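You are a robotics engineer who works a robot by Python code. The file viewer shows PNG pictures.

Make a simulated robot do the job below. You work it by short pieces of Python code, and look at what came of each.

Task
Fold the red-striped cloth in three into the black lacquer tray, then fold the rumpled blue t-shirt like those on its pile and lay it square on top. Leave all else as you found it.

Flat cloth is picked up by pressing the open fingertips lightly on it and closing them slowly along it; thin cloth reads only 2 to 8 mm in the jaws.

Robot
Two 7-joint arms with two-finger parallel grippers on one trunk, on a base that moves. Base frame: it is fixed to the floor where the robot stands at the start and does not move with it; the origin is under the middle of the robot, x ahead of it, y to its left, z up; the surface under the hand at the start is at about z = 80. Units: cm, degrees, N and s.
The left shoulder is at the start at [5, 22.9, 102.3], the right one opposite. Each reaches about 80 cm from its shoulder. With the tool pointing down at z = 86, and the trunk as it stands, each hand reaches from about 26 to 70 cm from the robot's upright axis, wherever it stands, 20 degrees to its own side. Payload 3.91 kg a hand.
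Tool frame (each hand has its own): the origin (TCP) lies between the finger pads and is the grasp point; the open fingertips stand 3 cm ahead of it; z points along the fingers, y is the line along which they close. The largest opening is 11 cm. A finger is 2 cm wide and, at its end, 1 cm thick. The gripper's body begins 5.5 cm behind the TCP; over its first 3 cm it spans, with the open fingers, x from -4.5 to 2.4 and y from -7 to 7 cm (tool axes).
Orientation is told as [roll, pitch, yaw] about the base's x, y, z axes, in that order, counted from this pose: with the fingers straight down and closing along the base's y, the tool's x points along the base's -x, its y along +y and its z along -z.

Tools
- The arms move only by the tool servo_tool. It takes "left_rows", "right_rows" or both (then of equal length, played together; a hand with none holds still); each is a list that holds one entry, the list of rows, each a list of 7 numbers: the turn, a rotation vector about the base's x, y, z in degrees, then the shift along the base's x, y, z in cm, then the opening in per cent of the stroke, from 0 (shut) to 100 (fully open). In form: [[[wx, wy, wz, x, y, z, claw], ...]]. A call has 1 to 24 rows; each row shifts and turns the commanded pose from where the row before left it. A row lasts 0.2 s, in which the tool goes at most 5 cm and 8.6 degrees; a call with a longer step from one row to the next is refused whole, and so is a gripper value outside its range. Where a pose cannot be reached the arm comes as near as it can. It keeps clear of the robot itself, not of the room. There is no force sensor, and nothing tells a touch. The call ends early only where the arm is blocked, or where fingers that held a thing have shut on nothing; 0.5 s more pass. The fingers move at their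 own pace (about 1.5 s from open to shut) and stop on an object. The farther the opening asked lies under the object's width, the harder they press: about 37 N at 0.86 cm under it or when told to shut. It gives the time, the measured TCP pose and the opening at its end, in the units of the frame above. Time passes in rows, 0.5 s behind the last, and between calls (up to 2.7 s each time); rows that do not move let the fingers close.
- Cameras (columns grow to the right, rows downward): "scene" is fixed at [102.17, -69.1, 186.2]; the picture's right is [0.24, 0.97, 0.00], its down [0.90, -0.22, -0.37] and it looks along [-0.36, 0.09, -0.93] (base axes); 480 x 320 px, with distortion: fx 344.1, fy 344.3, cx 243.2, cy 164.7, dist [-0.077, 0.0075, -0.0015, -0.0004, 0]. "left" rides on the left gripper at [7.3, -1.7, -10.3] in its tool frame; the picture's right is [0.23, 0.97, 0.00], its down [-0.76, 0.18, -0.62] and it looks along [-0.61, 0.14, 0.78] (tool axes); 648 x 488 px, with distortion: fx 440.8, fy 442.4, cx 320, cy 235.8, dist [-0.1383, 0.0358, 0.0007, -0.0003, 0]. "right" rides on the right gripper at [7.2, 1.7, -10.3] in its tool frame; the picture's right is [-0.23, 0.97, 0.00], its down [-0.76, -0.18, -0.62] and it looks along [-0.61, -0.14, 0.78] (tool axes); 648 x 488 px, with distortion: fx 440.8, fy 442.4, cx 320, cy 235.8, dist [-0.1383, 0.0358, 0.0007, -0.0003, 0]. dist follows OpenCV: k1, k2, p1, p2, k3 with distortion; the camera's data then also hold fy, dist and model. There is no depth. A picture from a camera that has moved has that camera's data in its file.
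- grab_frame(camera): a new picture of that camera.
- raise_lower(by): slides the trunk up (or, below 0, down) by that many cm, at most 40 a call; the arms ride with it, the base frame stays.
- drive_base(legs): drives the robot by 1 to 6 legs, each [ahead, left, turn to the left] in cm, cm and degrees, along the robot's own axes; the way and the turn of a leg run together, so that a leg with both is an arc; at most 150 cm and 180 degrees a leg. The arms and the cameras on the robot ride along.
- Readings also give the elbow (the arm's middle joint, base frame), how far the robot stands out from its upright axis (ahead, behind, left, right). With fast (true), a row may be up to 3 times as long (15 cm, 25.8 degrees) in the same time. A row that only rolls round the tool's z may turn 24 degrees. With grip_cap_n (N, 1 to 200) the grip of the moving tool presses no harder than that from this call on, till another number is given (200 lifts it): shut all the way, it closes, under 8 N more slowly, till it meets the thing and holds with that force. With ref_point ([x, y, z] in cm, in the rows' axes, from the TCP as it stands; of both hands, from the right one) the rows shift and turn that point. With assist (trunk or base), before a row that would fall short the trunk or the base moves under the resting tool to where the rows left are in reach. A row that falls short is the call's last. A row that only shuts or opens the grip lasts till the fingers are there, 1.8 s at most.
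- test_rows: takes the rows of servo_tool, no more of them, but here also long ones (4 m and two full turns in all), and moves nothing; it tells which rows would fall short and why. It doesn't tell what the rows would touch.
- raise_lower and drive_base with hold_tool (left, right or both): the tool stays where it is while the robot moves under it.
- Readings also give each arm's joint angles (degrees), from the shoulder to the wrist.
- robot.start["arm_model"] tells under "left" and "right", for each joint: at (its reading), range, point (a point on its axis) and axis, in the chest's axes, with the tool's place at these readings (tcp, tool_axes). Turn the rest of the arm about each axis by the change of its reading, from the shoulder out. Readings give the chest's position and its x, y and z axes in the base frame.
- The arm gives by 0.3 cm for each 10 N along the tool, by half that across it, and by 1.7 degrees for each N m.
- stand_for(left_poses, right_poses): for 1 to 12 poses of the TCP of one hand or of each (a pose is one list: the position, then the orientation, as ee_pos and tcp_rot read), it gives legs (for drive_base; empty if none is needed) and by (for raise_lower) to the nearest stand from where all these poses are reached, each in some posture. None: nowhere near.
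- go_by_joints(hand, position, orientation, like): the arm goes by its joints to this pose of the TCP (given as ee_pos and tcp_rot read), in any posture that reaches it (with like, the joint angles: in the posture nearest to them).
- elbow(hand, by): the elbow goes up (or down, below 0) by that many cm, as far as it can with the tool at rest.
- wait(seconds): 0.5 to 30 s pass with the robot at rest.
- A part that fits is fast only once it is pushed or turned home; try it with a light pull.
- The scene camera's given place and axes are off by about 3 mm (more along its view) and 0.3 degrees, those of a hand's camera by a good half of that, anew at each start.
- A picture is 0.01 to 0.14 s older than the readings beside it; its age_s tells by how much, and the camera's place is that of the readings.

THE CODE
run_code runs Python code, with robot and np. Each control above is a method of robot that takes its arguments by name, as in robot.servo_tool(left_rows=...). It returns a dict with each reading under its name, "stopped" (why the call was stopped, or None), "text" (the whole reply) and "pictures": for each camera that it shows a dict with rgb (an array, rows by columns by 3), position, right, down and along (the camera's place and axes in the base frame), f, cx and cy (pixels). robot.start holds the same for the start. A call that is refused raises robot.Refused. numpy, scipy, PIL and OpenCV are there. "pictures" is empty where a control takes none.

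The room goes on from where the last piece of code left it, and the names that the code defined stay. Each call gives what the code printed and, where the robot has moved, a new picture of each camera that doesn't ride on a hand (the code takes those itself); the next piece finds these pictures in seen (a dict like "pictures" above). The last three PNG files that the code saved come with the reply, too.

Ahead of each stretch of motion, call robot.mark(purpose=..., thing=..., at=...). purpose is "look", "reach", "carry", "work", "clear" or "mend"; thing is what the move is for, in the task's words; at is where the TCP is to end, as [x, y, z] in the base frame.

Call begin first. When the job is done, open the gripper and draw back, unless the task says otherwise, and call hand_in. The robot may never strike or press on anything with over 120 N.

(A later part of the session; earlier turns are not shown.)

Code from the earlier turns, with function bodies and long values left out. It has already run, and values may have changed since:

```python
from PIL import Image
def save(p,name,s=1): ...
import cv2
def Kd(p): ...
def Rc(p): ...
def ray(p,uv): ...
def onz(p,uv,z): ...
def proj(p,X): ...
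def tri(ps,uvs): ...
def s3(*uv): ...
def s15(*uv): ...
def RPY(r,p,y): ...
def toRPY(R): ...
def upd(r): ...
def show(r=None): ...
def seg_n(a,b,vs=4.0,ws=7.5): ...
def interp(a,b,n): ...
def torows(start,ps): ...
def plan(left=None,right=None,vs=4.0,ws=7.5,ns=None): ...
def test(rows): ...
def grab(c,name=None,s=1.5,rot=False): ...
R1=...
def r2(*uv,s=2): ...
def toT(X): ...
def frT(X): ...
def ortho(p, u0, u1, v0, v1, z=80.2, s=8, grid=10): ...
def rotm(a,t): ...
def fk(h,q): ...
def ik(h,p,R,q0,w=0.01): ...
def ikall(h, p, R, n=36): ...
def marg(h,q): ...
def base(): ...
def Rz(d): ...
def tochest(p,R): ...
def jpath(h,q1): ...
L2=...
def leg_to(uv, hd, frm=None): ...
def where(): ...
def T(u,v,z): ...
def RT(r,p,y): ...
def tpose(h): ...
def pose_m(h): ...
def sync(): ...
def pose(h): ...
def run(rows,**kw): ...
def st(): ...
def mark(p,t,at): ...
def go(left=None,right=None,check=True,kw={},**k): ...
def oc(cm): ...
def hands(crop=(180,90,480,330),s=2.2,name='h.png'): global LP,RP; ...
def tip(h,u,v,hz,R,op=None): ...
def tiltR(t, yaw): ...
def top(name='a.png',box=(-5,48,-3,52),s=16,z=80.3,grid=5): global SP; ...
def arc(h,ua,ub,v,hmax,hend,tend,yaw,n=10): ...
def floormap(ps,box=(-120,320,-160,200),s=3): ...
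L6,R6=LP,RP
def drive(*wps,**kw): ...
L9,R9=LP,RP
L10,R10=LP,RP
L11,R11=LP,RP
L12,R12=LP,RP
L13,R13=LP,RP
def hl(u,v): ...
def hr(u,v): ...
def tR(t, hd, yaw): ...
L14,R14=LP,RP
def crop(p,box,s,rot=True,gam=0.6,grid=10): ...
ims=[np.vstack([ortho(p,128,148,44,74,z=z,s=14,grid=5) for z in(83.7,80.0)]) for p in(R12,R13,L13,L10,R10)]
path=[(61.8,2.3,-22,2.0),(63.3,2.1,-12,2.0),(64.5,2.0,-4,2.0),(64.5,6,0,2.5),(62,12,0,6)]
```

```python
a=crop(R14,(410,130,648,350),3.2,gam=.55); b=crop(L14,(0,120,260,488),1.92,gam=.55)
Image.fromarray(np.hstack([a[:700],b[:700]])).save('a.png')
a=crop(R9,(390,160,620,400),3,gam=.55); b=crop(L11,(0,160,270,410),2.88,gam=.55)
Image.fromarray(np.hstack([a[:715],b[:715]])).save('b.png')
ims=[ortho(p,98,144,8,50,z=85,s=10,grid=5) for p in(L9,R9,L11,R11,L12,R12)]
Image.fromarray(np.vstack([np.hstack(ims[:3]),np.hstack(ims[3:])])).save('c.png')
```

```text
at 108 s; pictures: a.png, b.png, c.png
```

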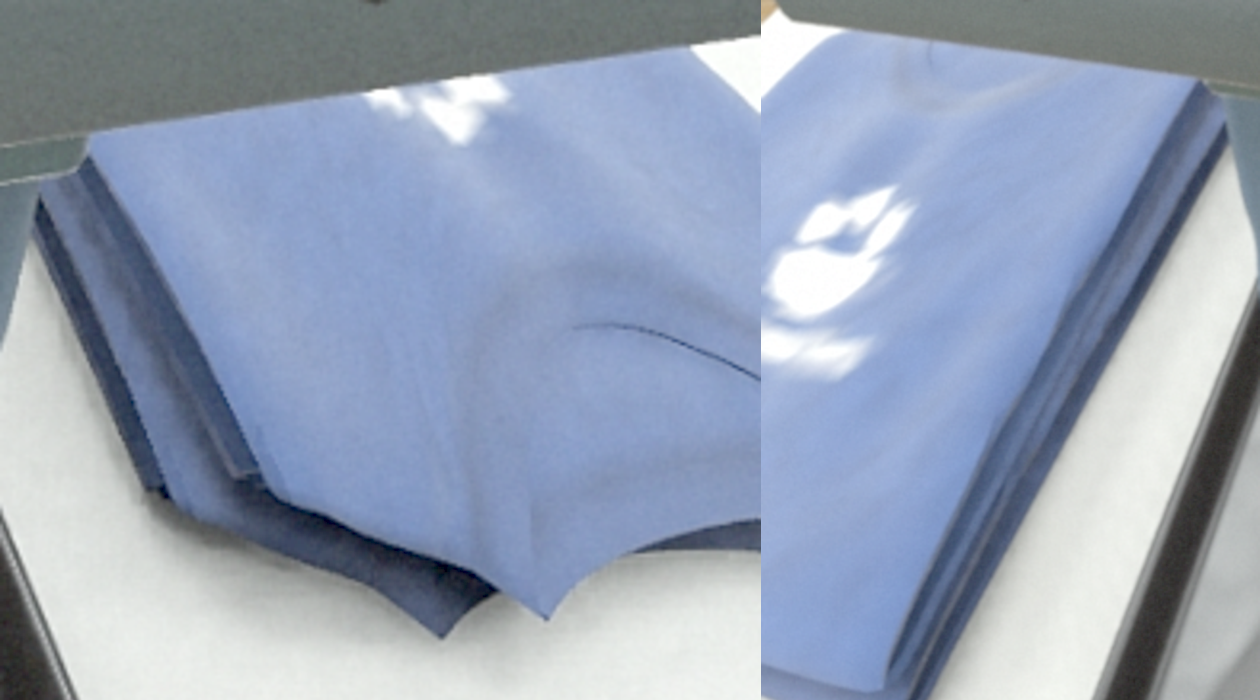

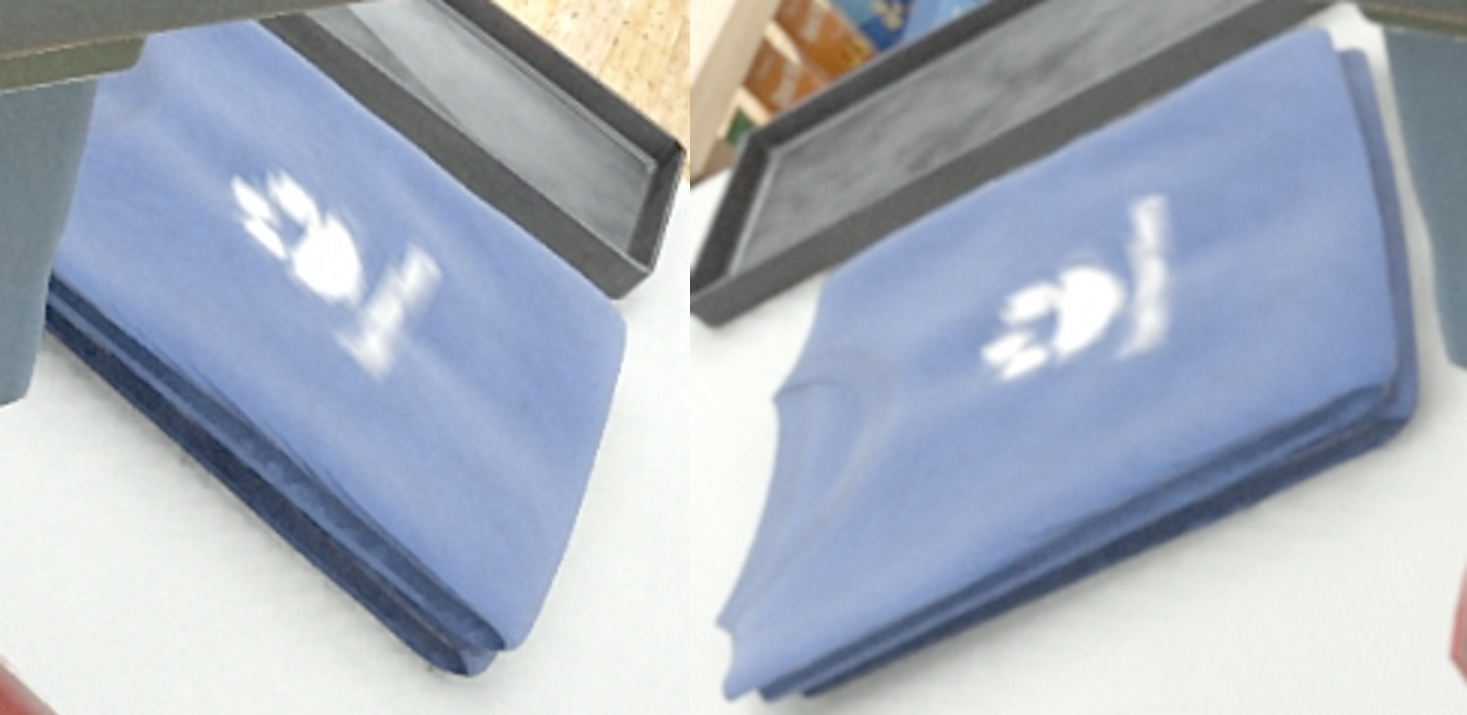

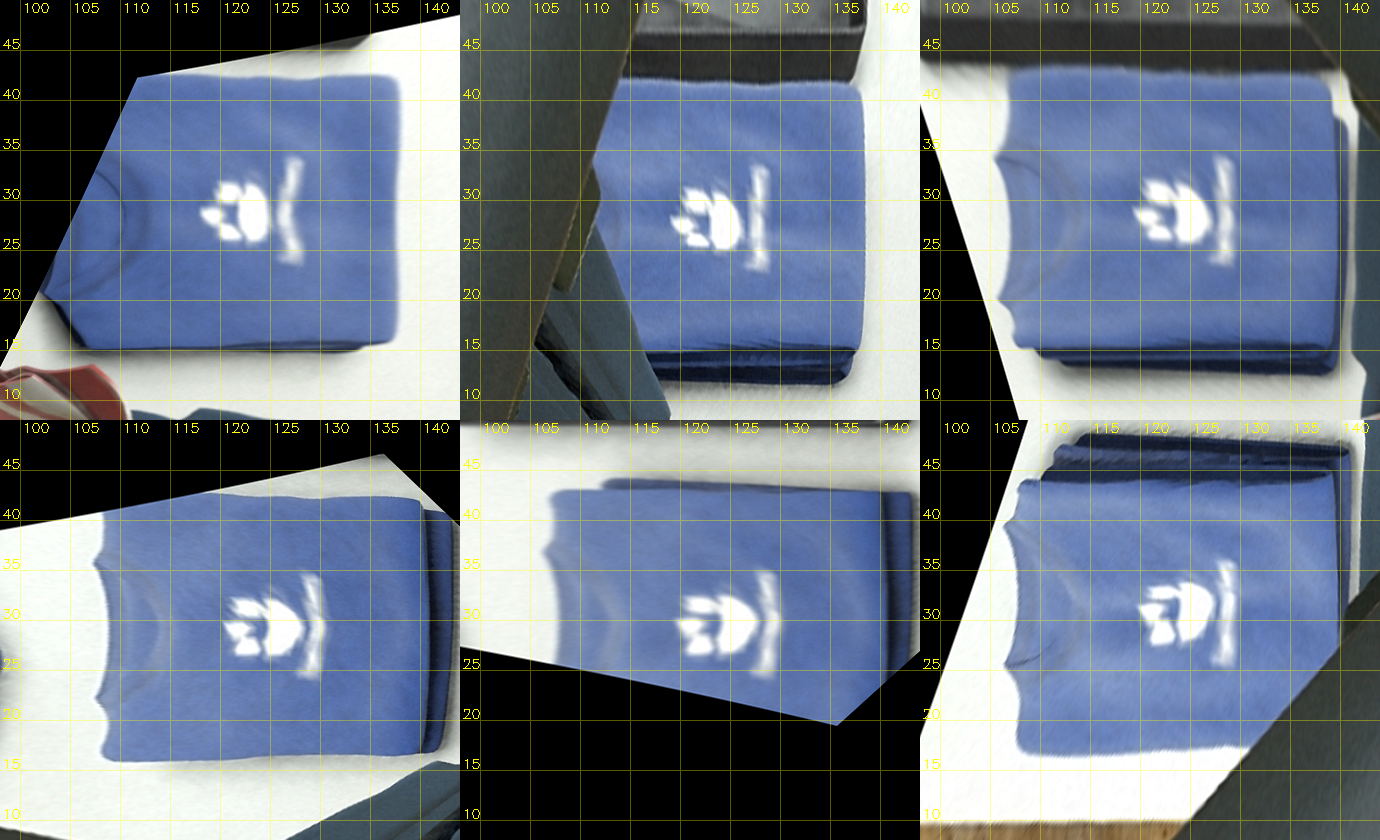

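```python
import time
def B(x,y,z):
    b,t=base(); return b+Rz(t)@np.array([x,y,z],float)
def RB(r,p,y): return Rz(base()[1])@RPY(r,p,y)
mark('clear','red-striped cloth',B(42,-20,110))
go(left=[(B(42,18,110),RB(0,-10,-45),oc(6))],right=[(B(42,-20,110),RB(0,-10,45),oc(6))],vs=4,ws=8)
hands(None,1.1); L15,R15=LP,RP
mark('reach','rumpled blue t-shirt',T(98,8,110))
t0=time.time()
drive((160,111,270),(199,72,180),(199,0,180))
drive((160,-39,90),(78,-37,90))
print(time.time()-t0)
L16=grab('left','l.png',2,True); R16=grab('right','r.png',2,True)
```

```text
6 rows: every row is in reach
left T [142.16  65.09 109.95] [  -0.3  -10.  -135.1] open 6.03 cmd-meas [-0.02  0.09  0.05] q [ 142.   42. -110.   96.  128.  -92.    6.]
right T [104.15  65.28 110.05] [  0.1  -9.9 -45.4] open 5.97 cmd-meas [-0.01 -0.03 -0.05] q [ 130.   46.  -94.   97.  120. -101.   10.]
t 110.1 base (array([124.22, 107.21]), np.float64(-90.1)) chest z 102.33
[[-3.8, 35.8, 0.1], [0.0, 61.3, -90.0], [0.0, 72.0, 0.0]] stopped None dt 15.4 (array([197.78,  -0.25]), np.float64(179.4))
[[-1.1, 60.0, -89.4], [2.0, 82.0, 0.0]] stopped None dt 12.9 (array([ 77.37, -37.21]), np.float64(90.3))
18.786035299301147
at 138 s; pictures: scene, h.png, l.png, r.png
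```

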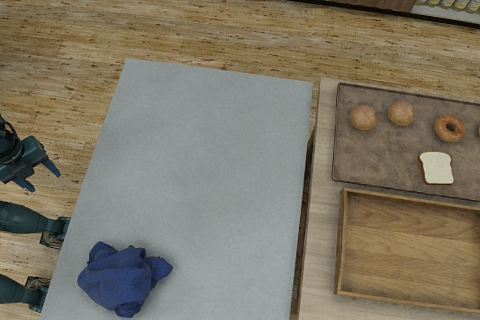

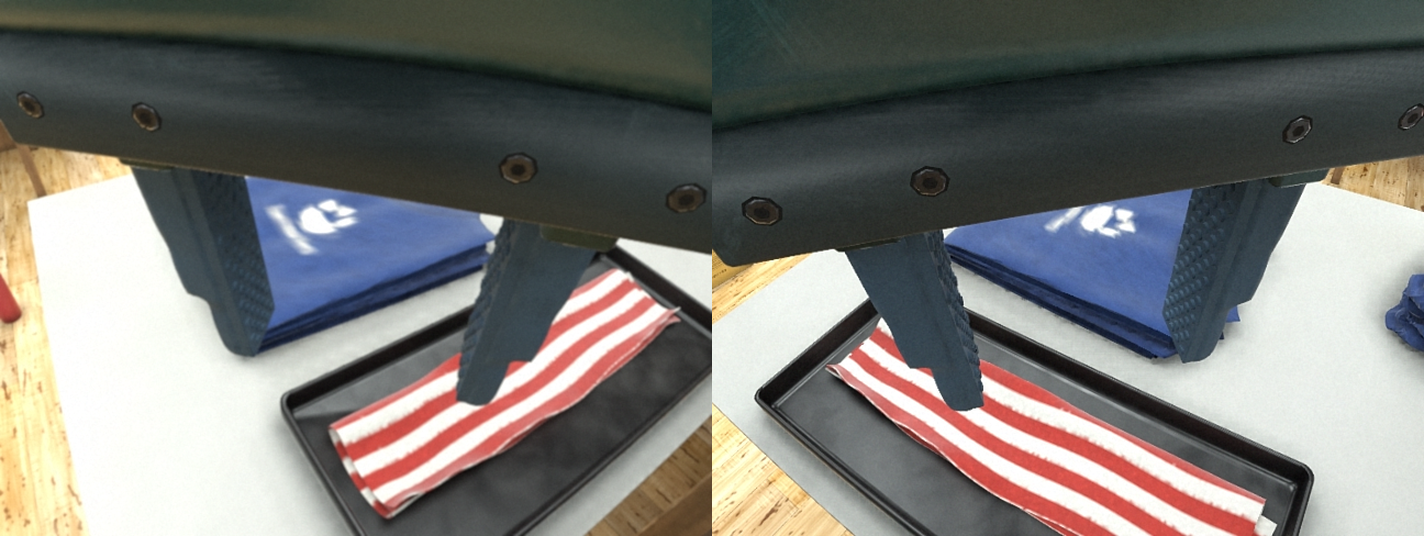

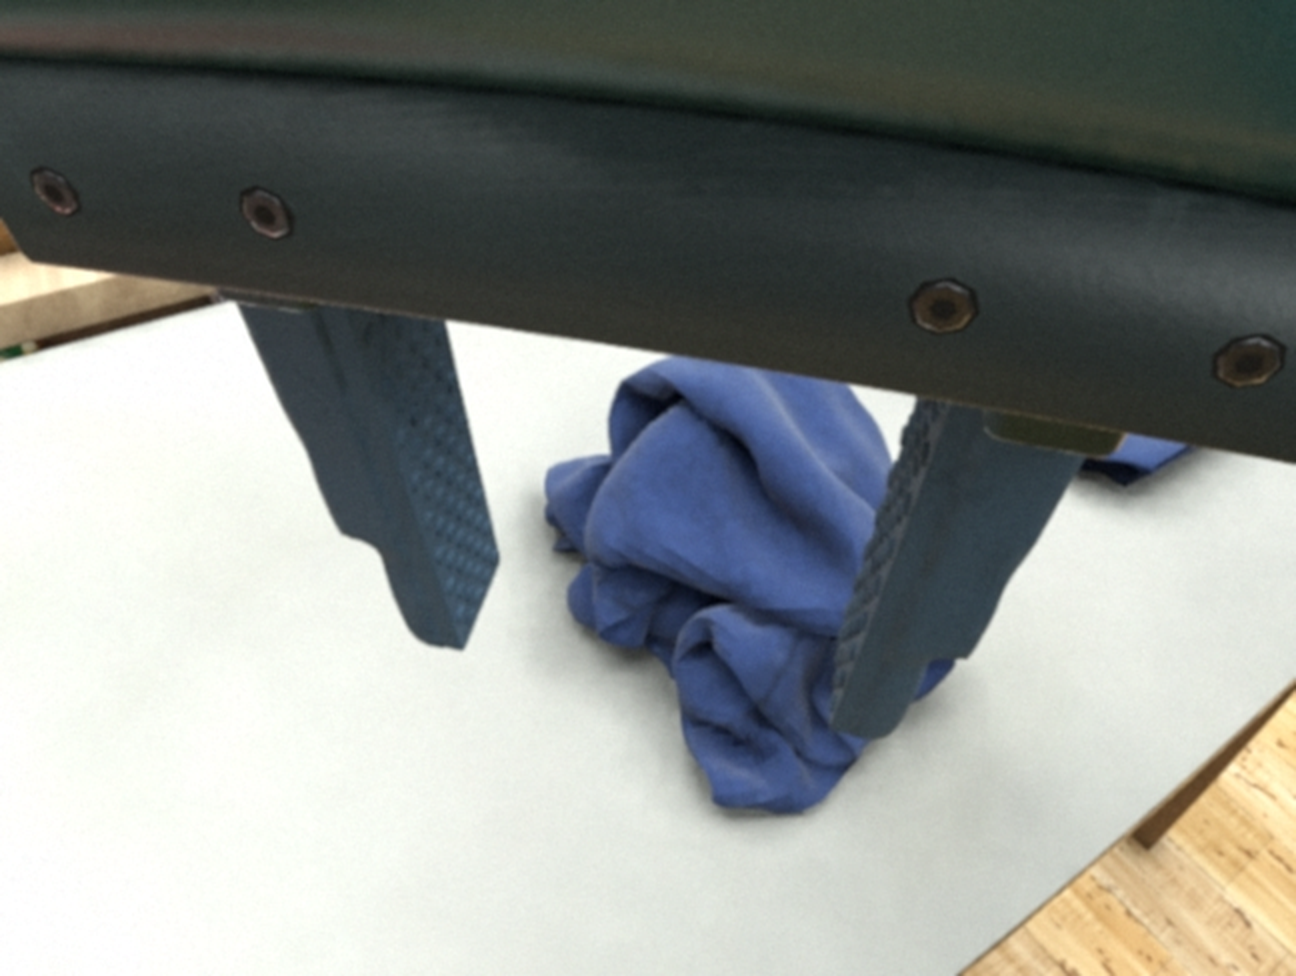

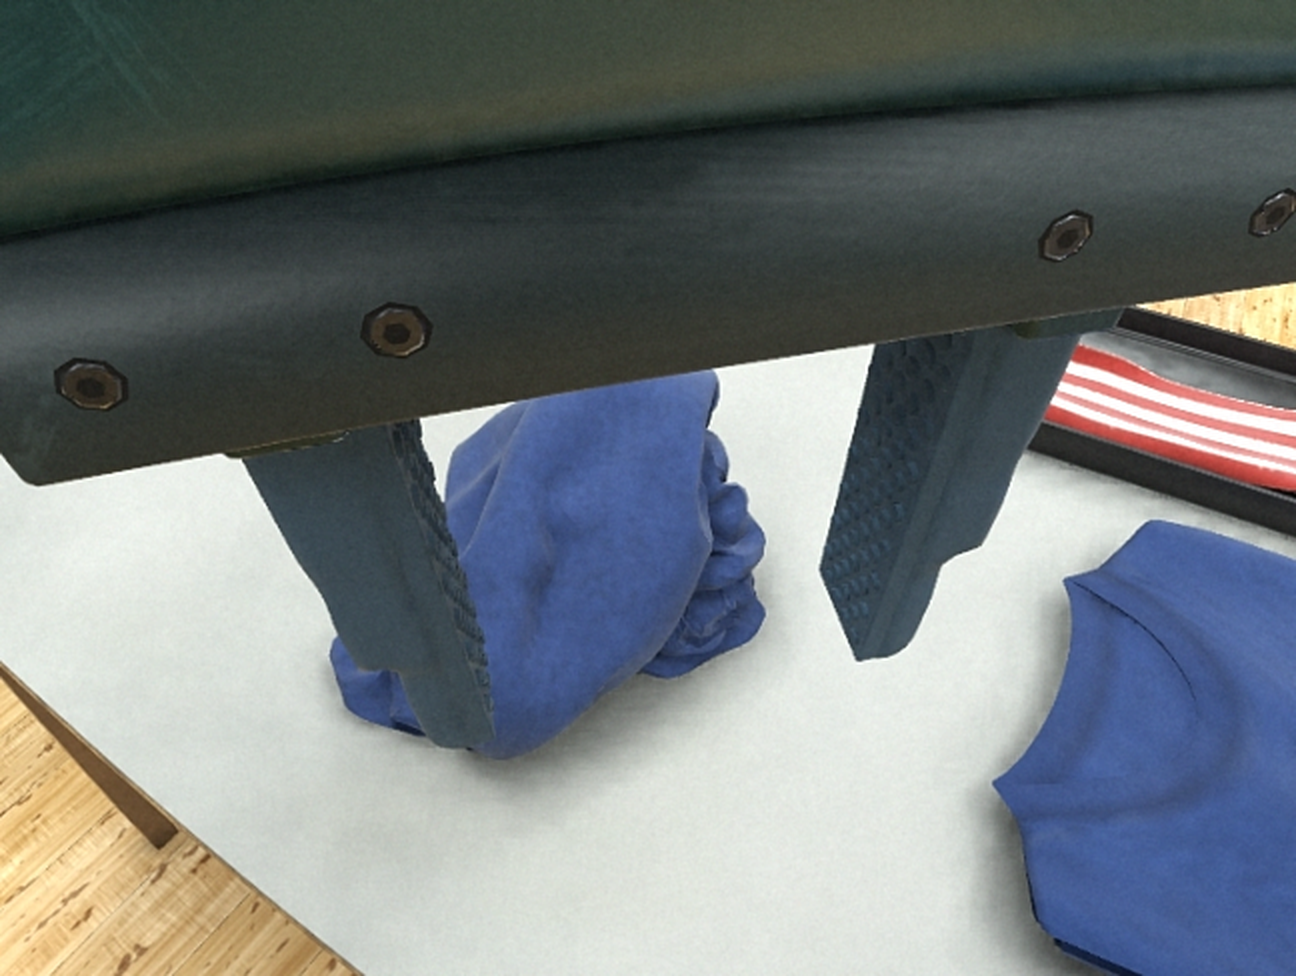

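```python
def look(p,X,half,size=650,rot=True,gam=.7):
    uv=proj(p,X)[0]; d=np.dot(np.array(X)-p['position'],p['along']); r=half*p['f']/d
    M=np.array([[size/2/r,0,size/2-uv[0]*size/2/r],[0,size/2/r,size/2-uv[1]*size/2/r]])
    im=cv2.warpAffine(p['rgb'],M,(size,size),flags=cv2.INTER_CUBIC)
    if rot: im=im[::-1,::-1]
    return (255*(im/255.)**gam).astype('u1')
C=T(79,22,85)
SP=grab('scene')
Image.fromarray(np.vstack([np.hstack([look(p,C,19,480) for p in(L16,R16,R1)]),np.hstack([look(p,C,19,480) for p in(L6,R6,R11)])])).save('a.png')
Image.fromarray(np.hstack([look(L16,T(73,18,85),15,700),look(R1,C,19,700)])).save('b.png')
X,e=tri([R1,R11],[r2((850,634)),hr(1340,163)]); print(toT(X),e)
```

```text
[95.4  19.88 90.33] [4.36, 4.36]
at 138 s; pictures: a.png, b.png
```

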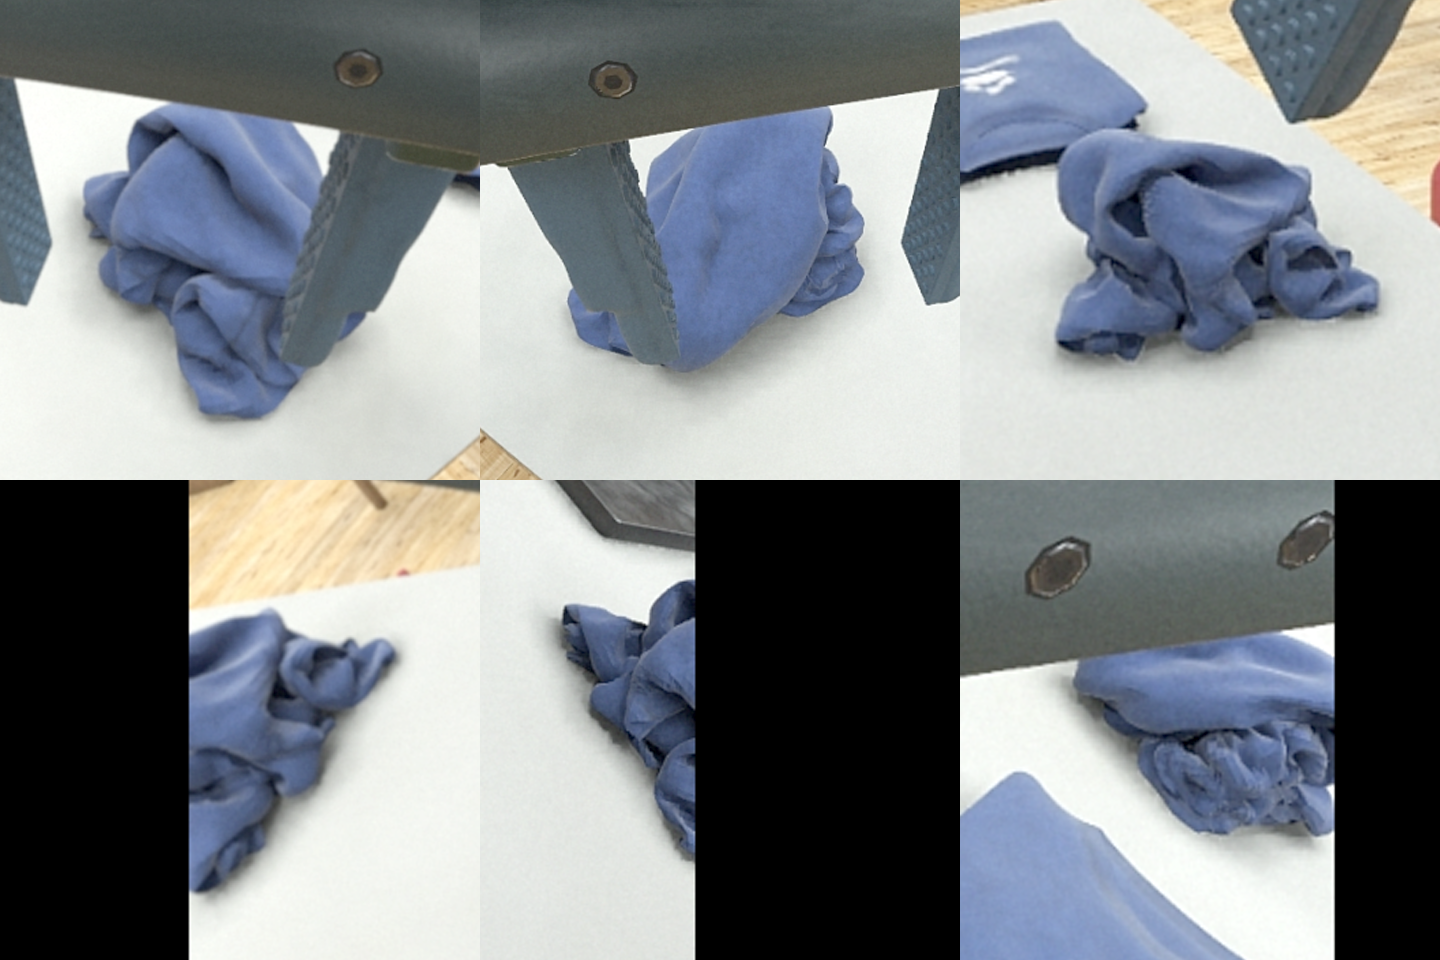

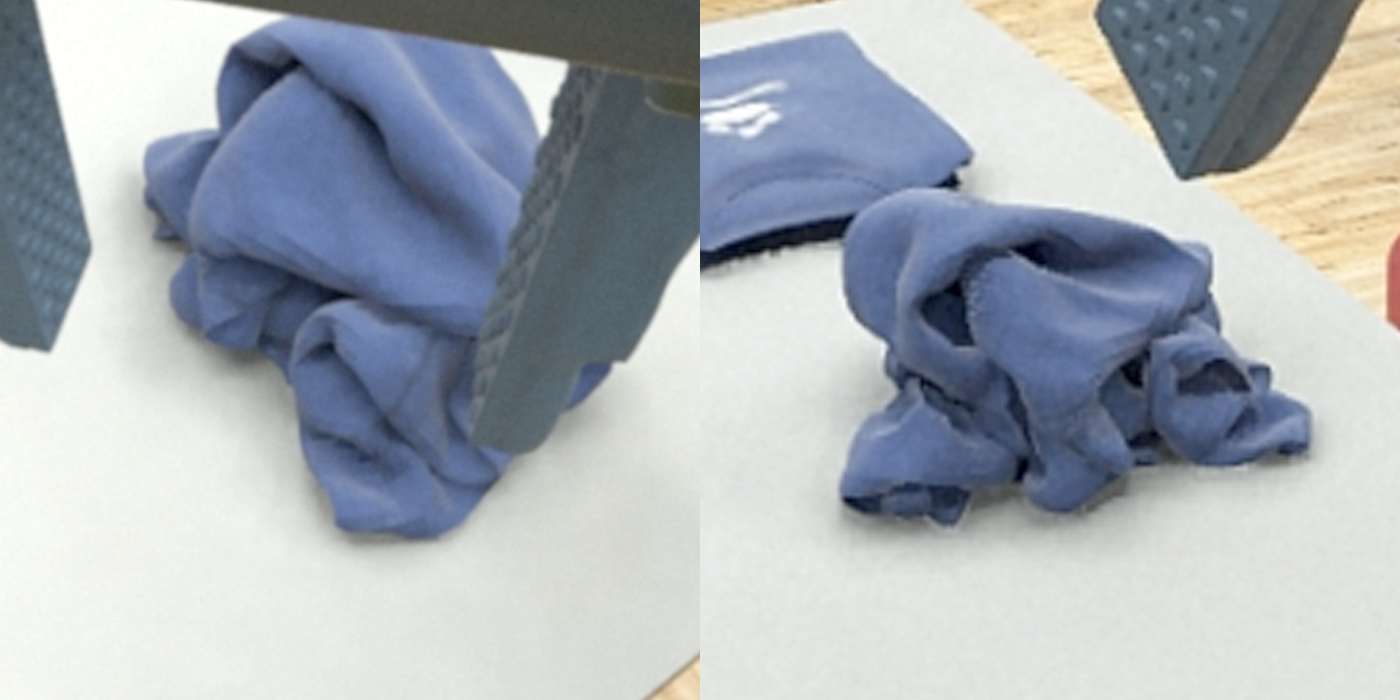

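```python
for z in(60,65,70,75,80): print(z,onz(L2,r2((1168,680),(1200,650),(985,440),(1230,600)),z).round(1).tolist())
ims=[ortho(p,62,96,2,42,z=82.5,s=13,grid=5) for p in(SP,L16,R16)]
Image.fromarray((255*(np.hstack(ims)/255.)**.7).astype('u1')).save('a.png')
def lk(p,X,half,size,xy,rot=True):
    uv=proj(p,X)[0]; d=np.dot(np.array(X)-p['position'],p['along']); r=half*p['f']/d
    q=np.array(xy,float)
    if rot: q=size-1-q
    return [tuple(uv+(q-size/2)*2*r/size)]
print('A tip',toT(onz(R1,lk(R1,C,19,700,(142,505)),80.5)),toT(onz(R1,lk(R1,C,19,700,(250,525)),80.3)))
print('B tip',toT(onz(R1,lk(R1,C,19,700,(610,450)),80.3)),toT(onz(L16,r2((715,803),(800,812)),80.6)))
```

```text
60 [[-13.4, 1.2, 60.0], [-18.5, -0.4, 60.0], [-11.7, -30.3, 60.0], [-25.3, -4.1, 60.0]]
65 [[-9.5, 2.6, 65.0], [-14.2, 1.1, 65.0], [-7.9, -26.6, 65.0], [-20.5, -2.3, 65.0]]
70 [[-5.5, 4.0, 70.0], [-9.9, 2.7, 70.0], [-4.1, -23.0, 70.0], [-15.7, -0.5, 70.0]]
75 [[-1.6, 5.4, 75.0], [-5.6, 4.2, 75.0], [-0.2, -19.3, 75.0], [-10.9, 1.3, 75.0]]
80 [[2.4, 6.9, 80.0], [-1.2, 5.7, 80.0], [3.6, -15.7, 80.0], [-6.1, 3.1, 80.0]]
A tip [[75.47 35.5  80.5 ]] [[71.99 30.77 80.3 ]]
B tip [[70.99 10.73 80.3 ]] [[69.46 13.1  80.6 ]
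 [72.67 10.55 80.6 ]]
at 138 s; pictures: a.png
```

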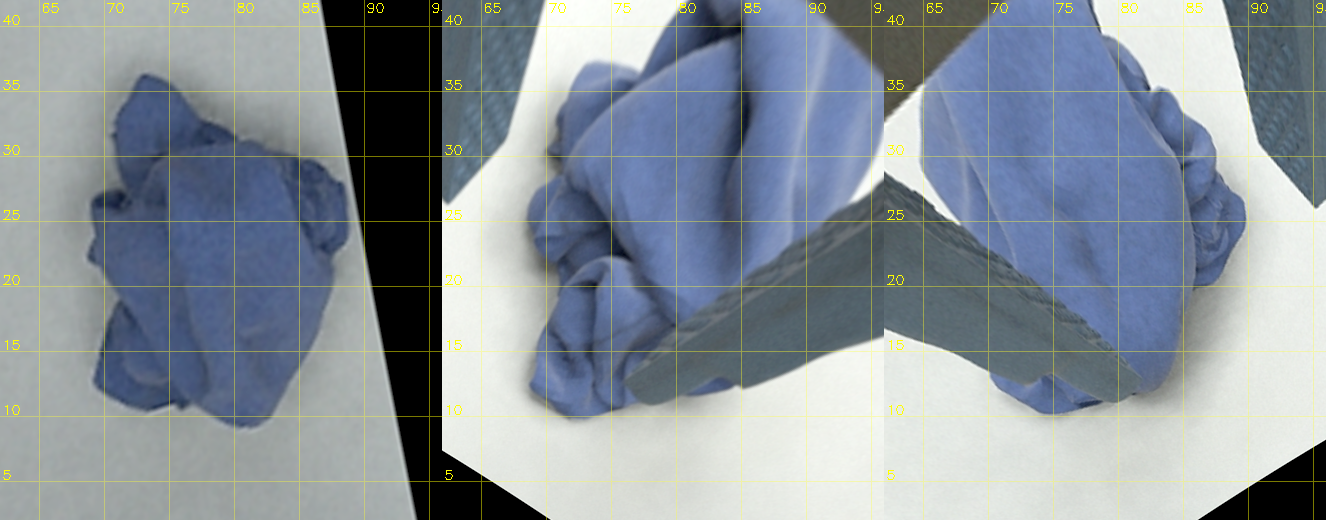

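```python
mark('reach','rumpled blue t-shirt',T(74,34,92))
drive((80,-26,105))
go(left=[(T(68,8,102),RT(0,0,15),oc(6)),tip('left',70.5,11,8,RT(0,0,10),oc(6))],right=[(T(80,36,105),RT(0,0,170),oc(6)),tip('right',74,36,11,RT(0,0,180),oc(6))],vs=4)
hands(None,1.1)
Image.fromarray(np.hstack([look(LP,T(72,13,82),9,700),look(RP,T(74,32,82),9,700)])).save('a.png')
```

```text
[[10.8, -4.1, 14.7]] stopped None dt 1.6 (array([ 80.33, -25.8 ]), np.float64(104.7))
11 rows: every row is in reach
left T [70.57 10.97 91.6 ] [ 0.1  0.1 10.3] open 6.03 cmd-meas [-0.07  0.03  0.  ] q [ 121.   14. -108.  104.  118.  -75.  -14.]
right T [74.01 36.01 94.01] [  0.1   0.  179.9] open 5.97 cmd-meas [-0.01 -0.01 -0.01] q [104.   6. -99.  39. 105. -96. -42.]
t 142.7 base (array([ 80.35, -25.75]), np.float64(104.7)) chest z 102.37
at 143 s; pictures: scene, h.png, a.png
```

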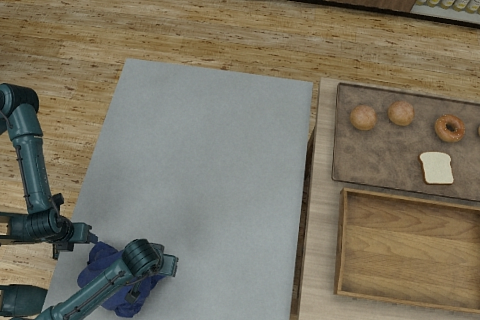

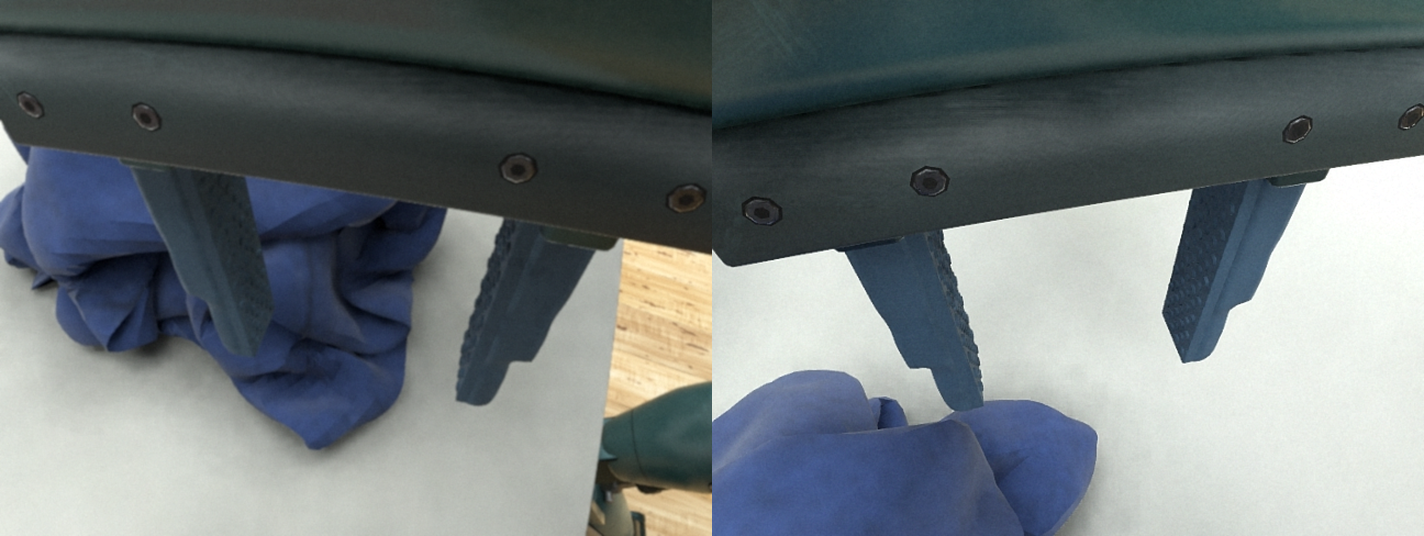

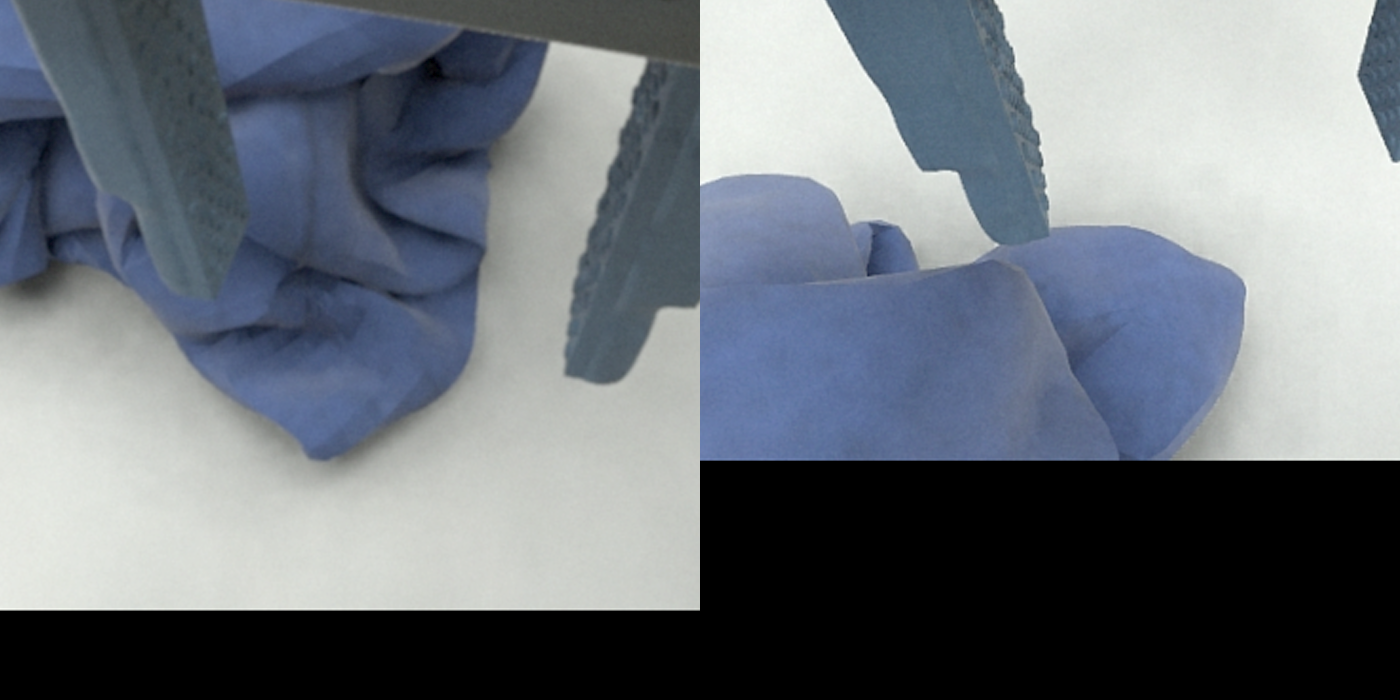

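```python
ZT={'left':80.55,'right':79.95}
go(left=[tip('left',71.0,12.4,3,RT(0,0,10),oc(6.5)),tip('left',71.0,12.4,0.15,None if 0 else RT(0,0,10)),tip('left',71.0,12.2,0.1,RT(0,0,10),0)],
   right=[tip('right',73.6,35.3,4,RT(0,0,180),oc(6.5)),tip('right',73.6,35.0,0.15,RT(0,0,180)),tip('right',73.6,34.0,0.05,RT(0,0,180),0)],vs=3,ns=[2,3,10])
hands(None,1.1)
```

```text
16 rows: every row is in reach
left T [71.   12.16 83.77] [ 0.2 -0.1  9.7] open 0.67 cmd-meas [ 0.    0.04 -0.12] q [ 113.   10. -115.  102.  110.  -67.  -12.]
right T [73.52 34.15 83.66] [ -0.3  -0.3 180. ] open 0.78 cmd-meas [ 0.08 -0.15 -0.66] q [  96.   11. -103.   53.  102.  -84.  -34.]
t 153.2 base (array([ 80.35, -25.75]), np.float64(104.7)) chest z 102.39
at 153 s; pictures: scene, h.png
```

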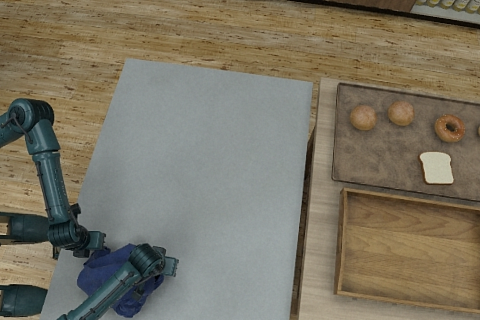

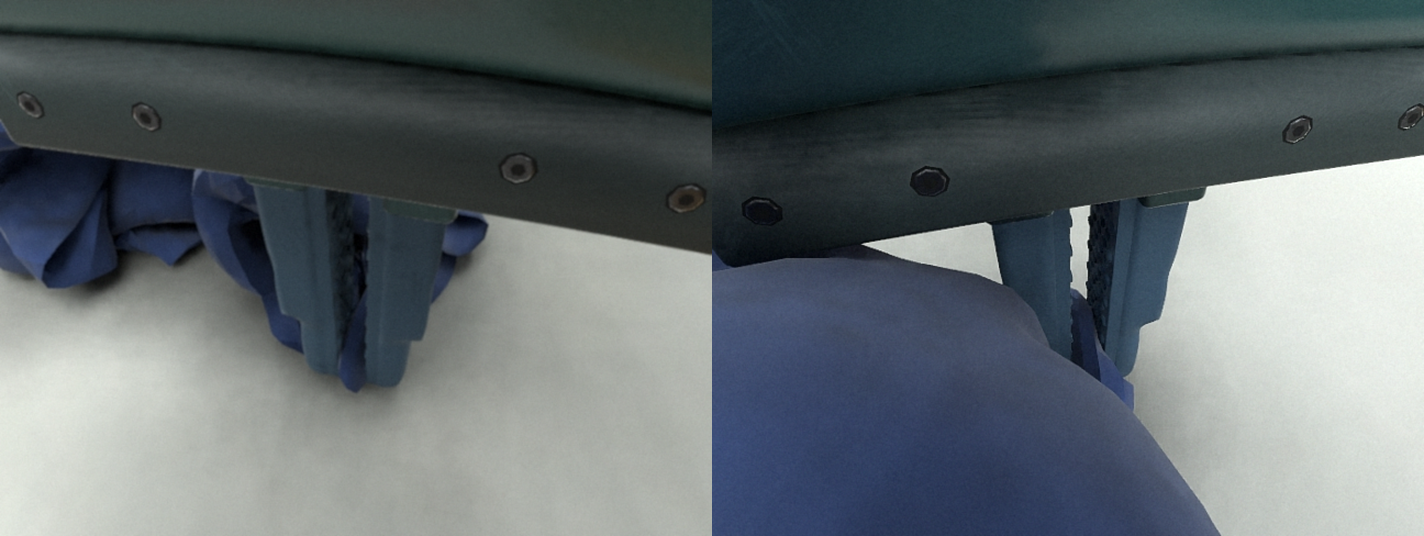

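```python
mark('work','rumpled blue t-shirt',T(72,22,122))
go(left=[(T(66,12.5,90),RT(0,0,10)),(T(54,14,104),tR(-10,90,-80)),(T(40,16,122),tR(-25,90,-70))],
   right=[(T(70.5,32,90),RT(0,0,180)),(T(68,28,104),tR(-15,90,85)),(T(72,22,122),tR(-30,90,75))],vs=3.5)
hands(None,1.1)
def scene(s=3,box=None,name='s.png',gam=.8):
    global SP
    SP=grab('scene'); im=Image.fromarray((255*(SP['rgb']/255.)**gam).astype('u1'))
    if box: im=im.crop(box)
    im.resize((int(im.width*s),int(im.height*s)),Image.LANCZOS).save(name)
scene(3.5,(0,30,330,320))
```

```text
16 rows: every row is in reach
left T [ 39.98  15.94 122.02] [23.3 -8.3 18.1] open 0.41 cmd-meas [ 0.02  0.06 -0.02] q [ 142.   40. -104.   66.  114. -100.  -57.]
right T [ 71.99  22.1  122.02] [-29.1  -7.4 167. ] open 0.7 cmd-meas [ 0.01 -0.1  -0.02] q [ 139.    8.  -94.   63.  104. -104.   -7.]
t 157.0 base (array([ 80.35, -25.75]), np.float64(104.7)) chest z 102.33
at 158 s; pictures: scene, h.png, s.png
```

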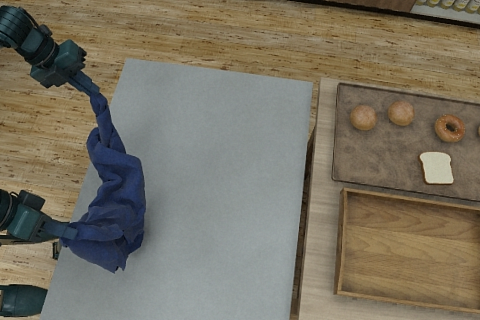

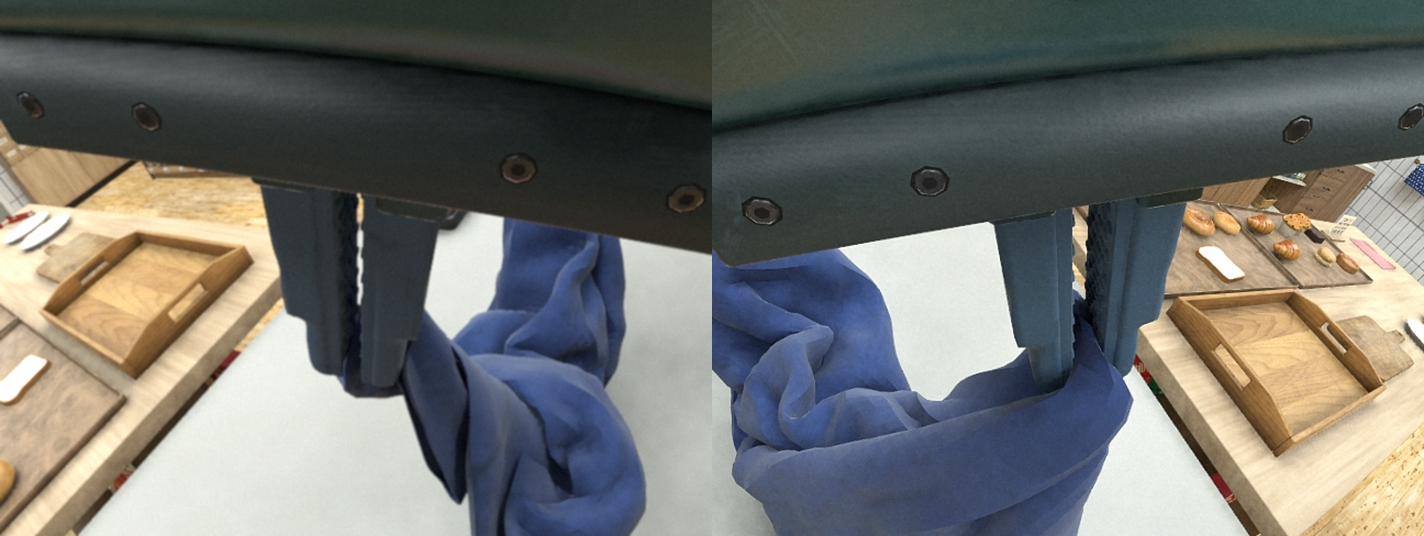

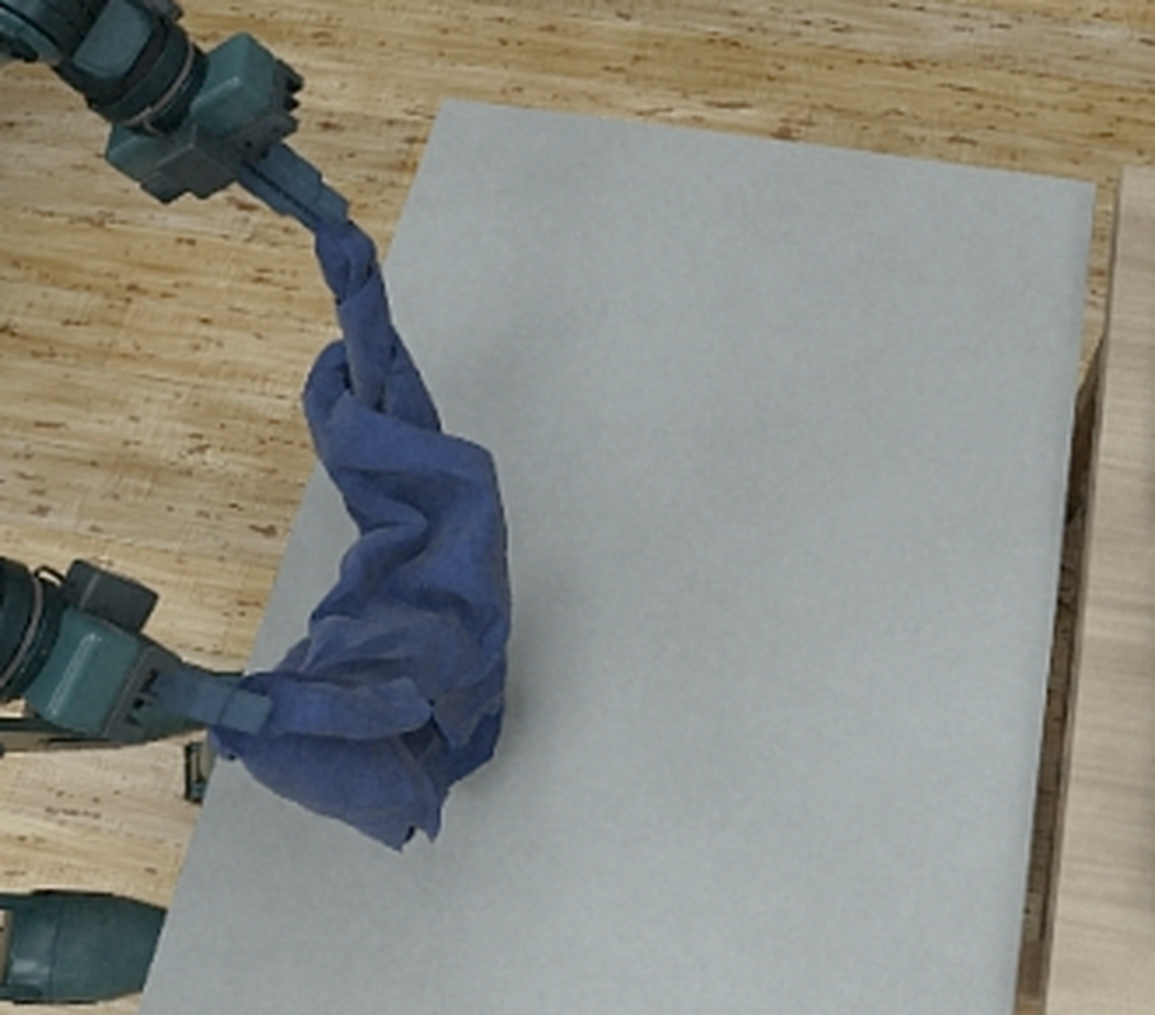

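```python
mark('work','rumpled blue t-shirt',T(77,25,122))
drive((51,-26,90))
go(left=[(T(21,26,122),None)],right=[(T(77,26,122),None)],vs=3)
hands(None,1.1); scene(3.5,(0,0,330,320))
```

```text
[[3.5, 29.2, -14.7]] stopped None dt 3.9 (array([ 51.04, -25.81]), np.float64(89.8))
8 rows: every row is in reach
left T [ 20.96  26.05 121.96] [23.7 -8.4  3.2] open 0.41 cmd-meas [ 0.04 -0.05  0.04] q [ 141.   40. -105.   62.  112. -100.  -61.]
right T [ 76.98  26.08 121.94] [-29.1  -7.3 151.9] open 0.7 cmd-meas [ 0.02 -0.08  0.06] q [ 138.   34.  -98.   70.   97. -102.  -28.]
t 163.0 base (array([ 51.01, -25.81]), np.float64(89.8)) chest z 102.36
at 164 s; pictures: scene, h.png, s.png
```

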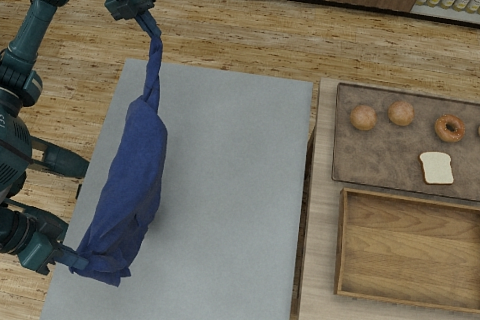

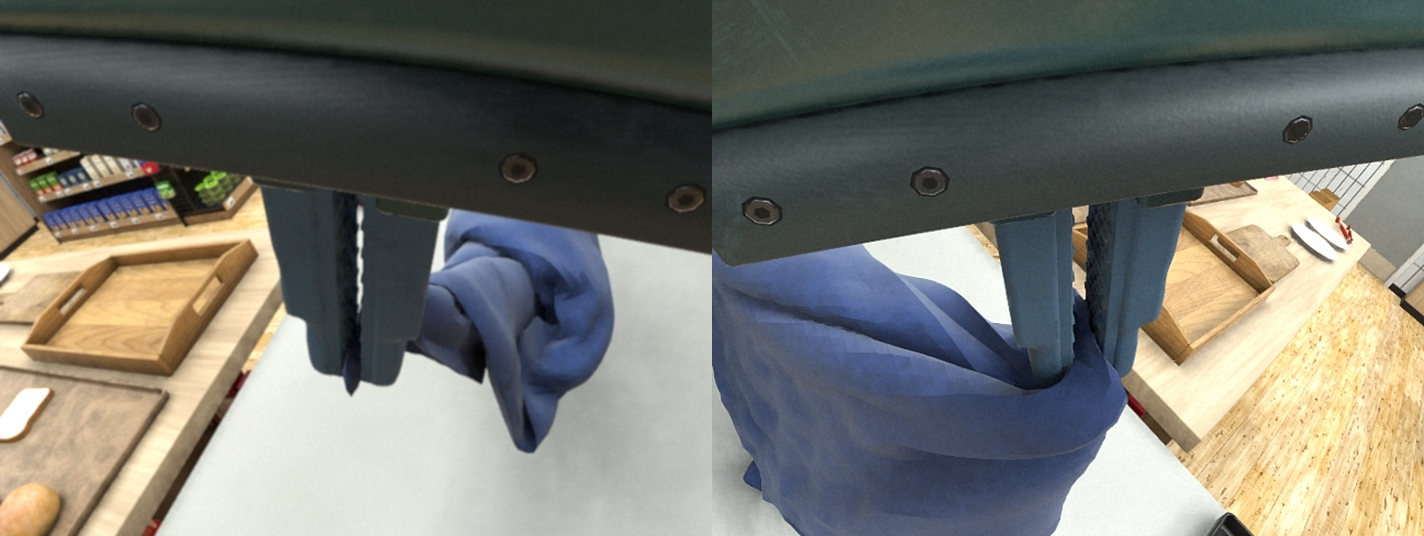

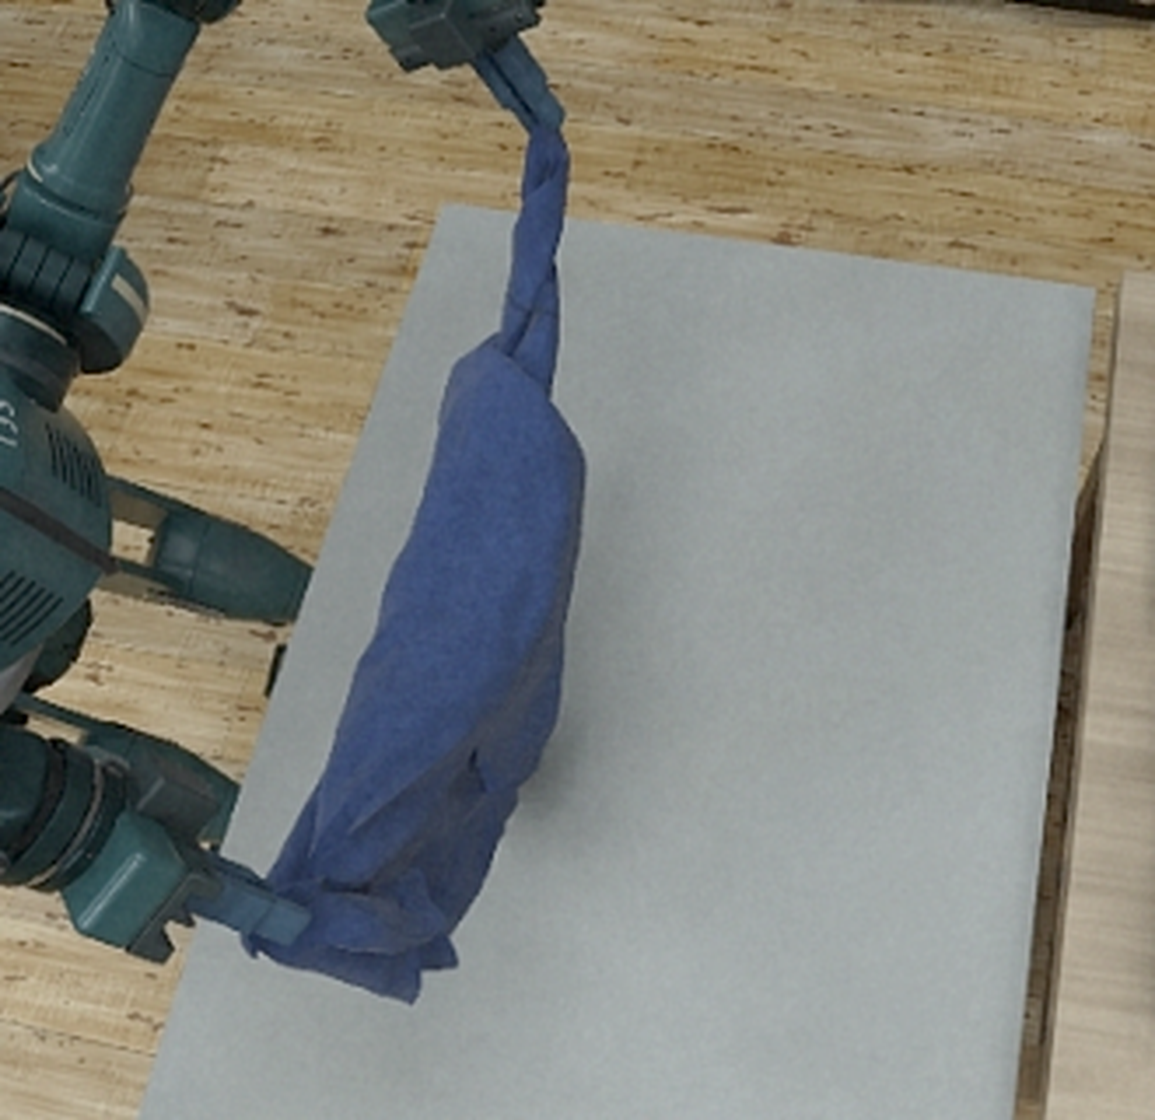

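```python
a=crop(LP,(300,170,648,488),2.2,gam=.6); b=crop(RP,(0,170,420,488),2.2,gam=.6)
Image.fromarray(np.hstack([a,b])).save('a.png')
scene(8,(60,170,180,300),gam=.6)
```

```text
at 165 s; pictures: a.png, s.png
```

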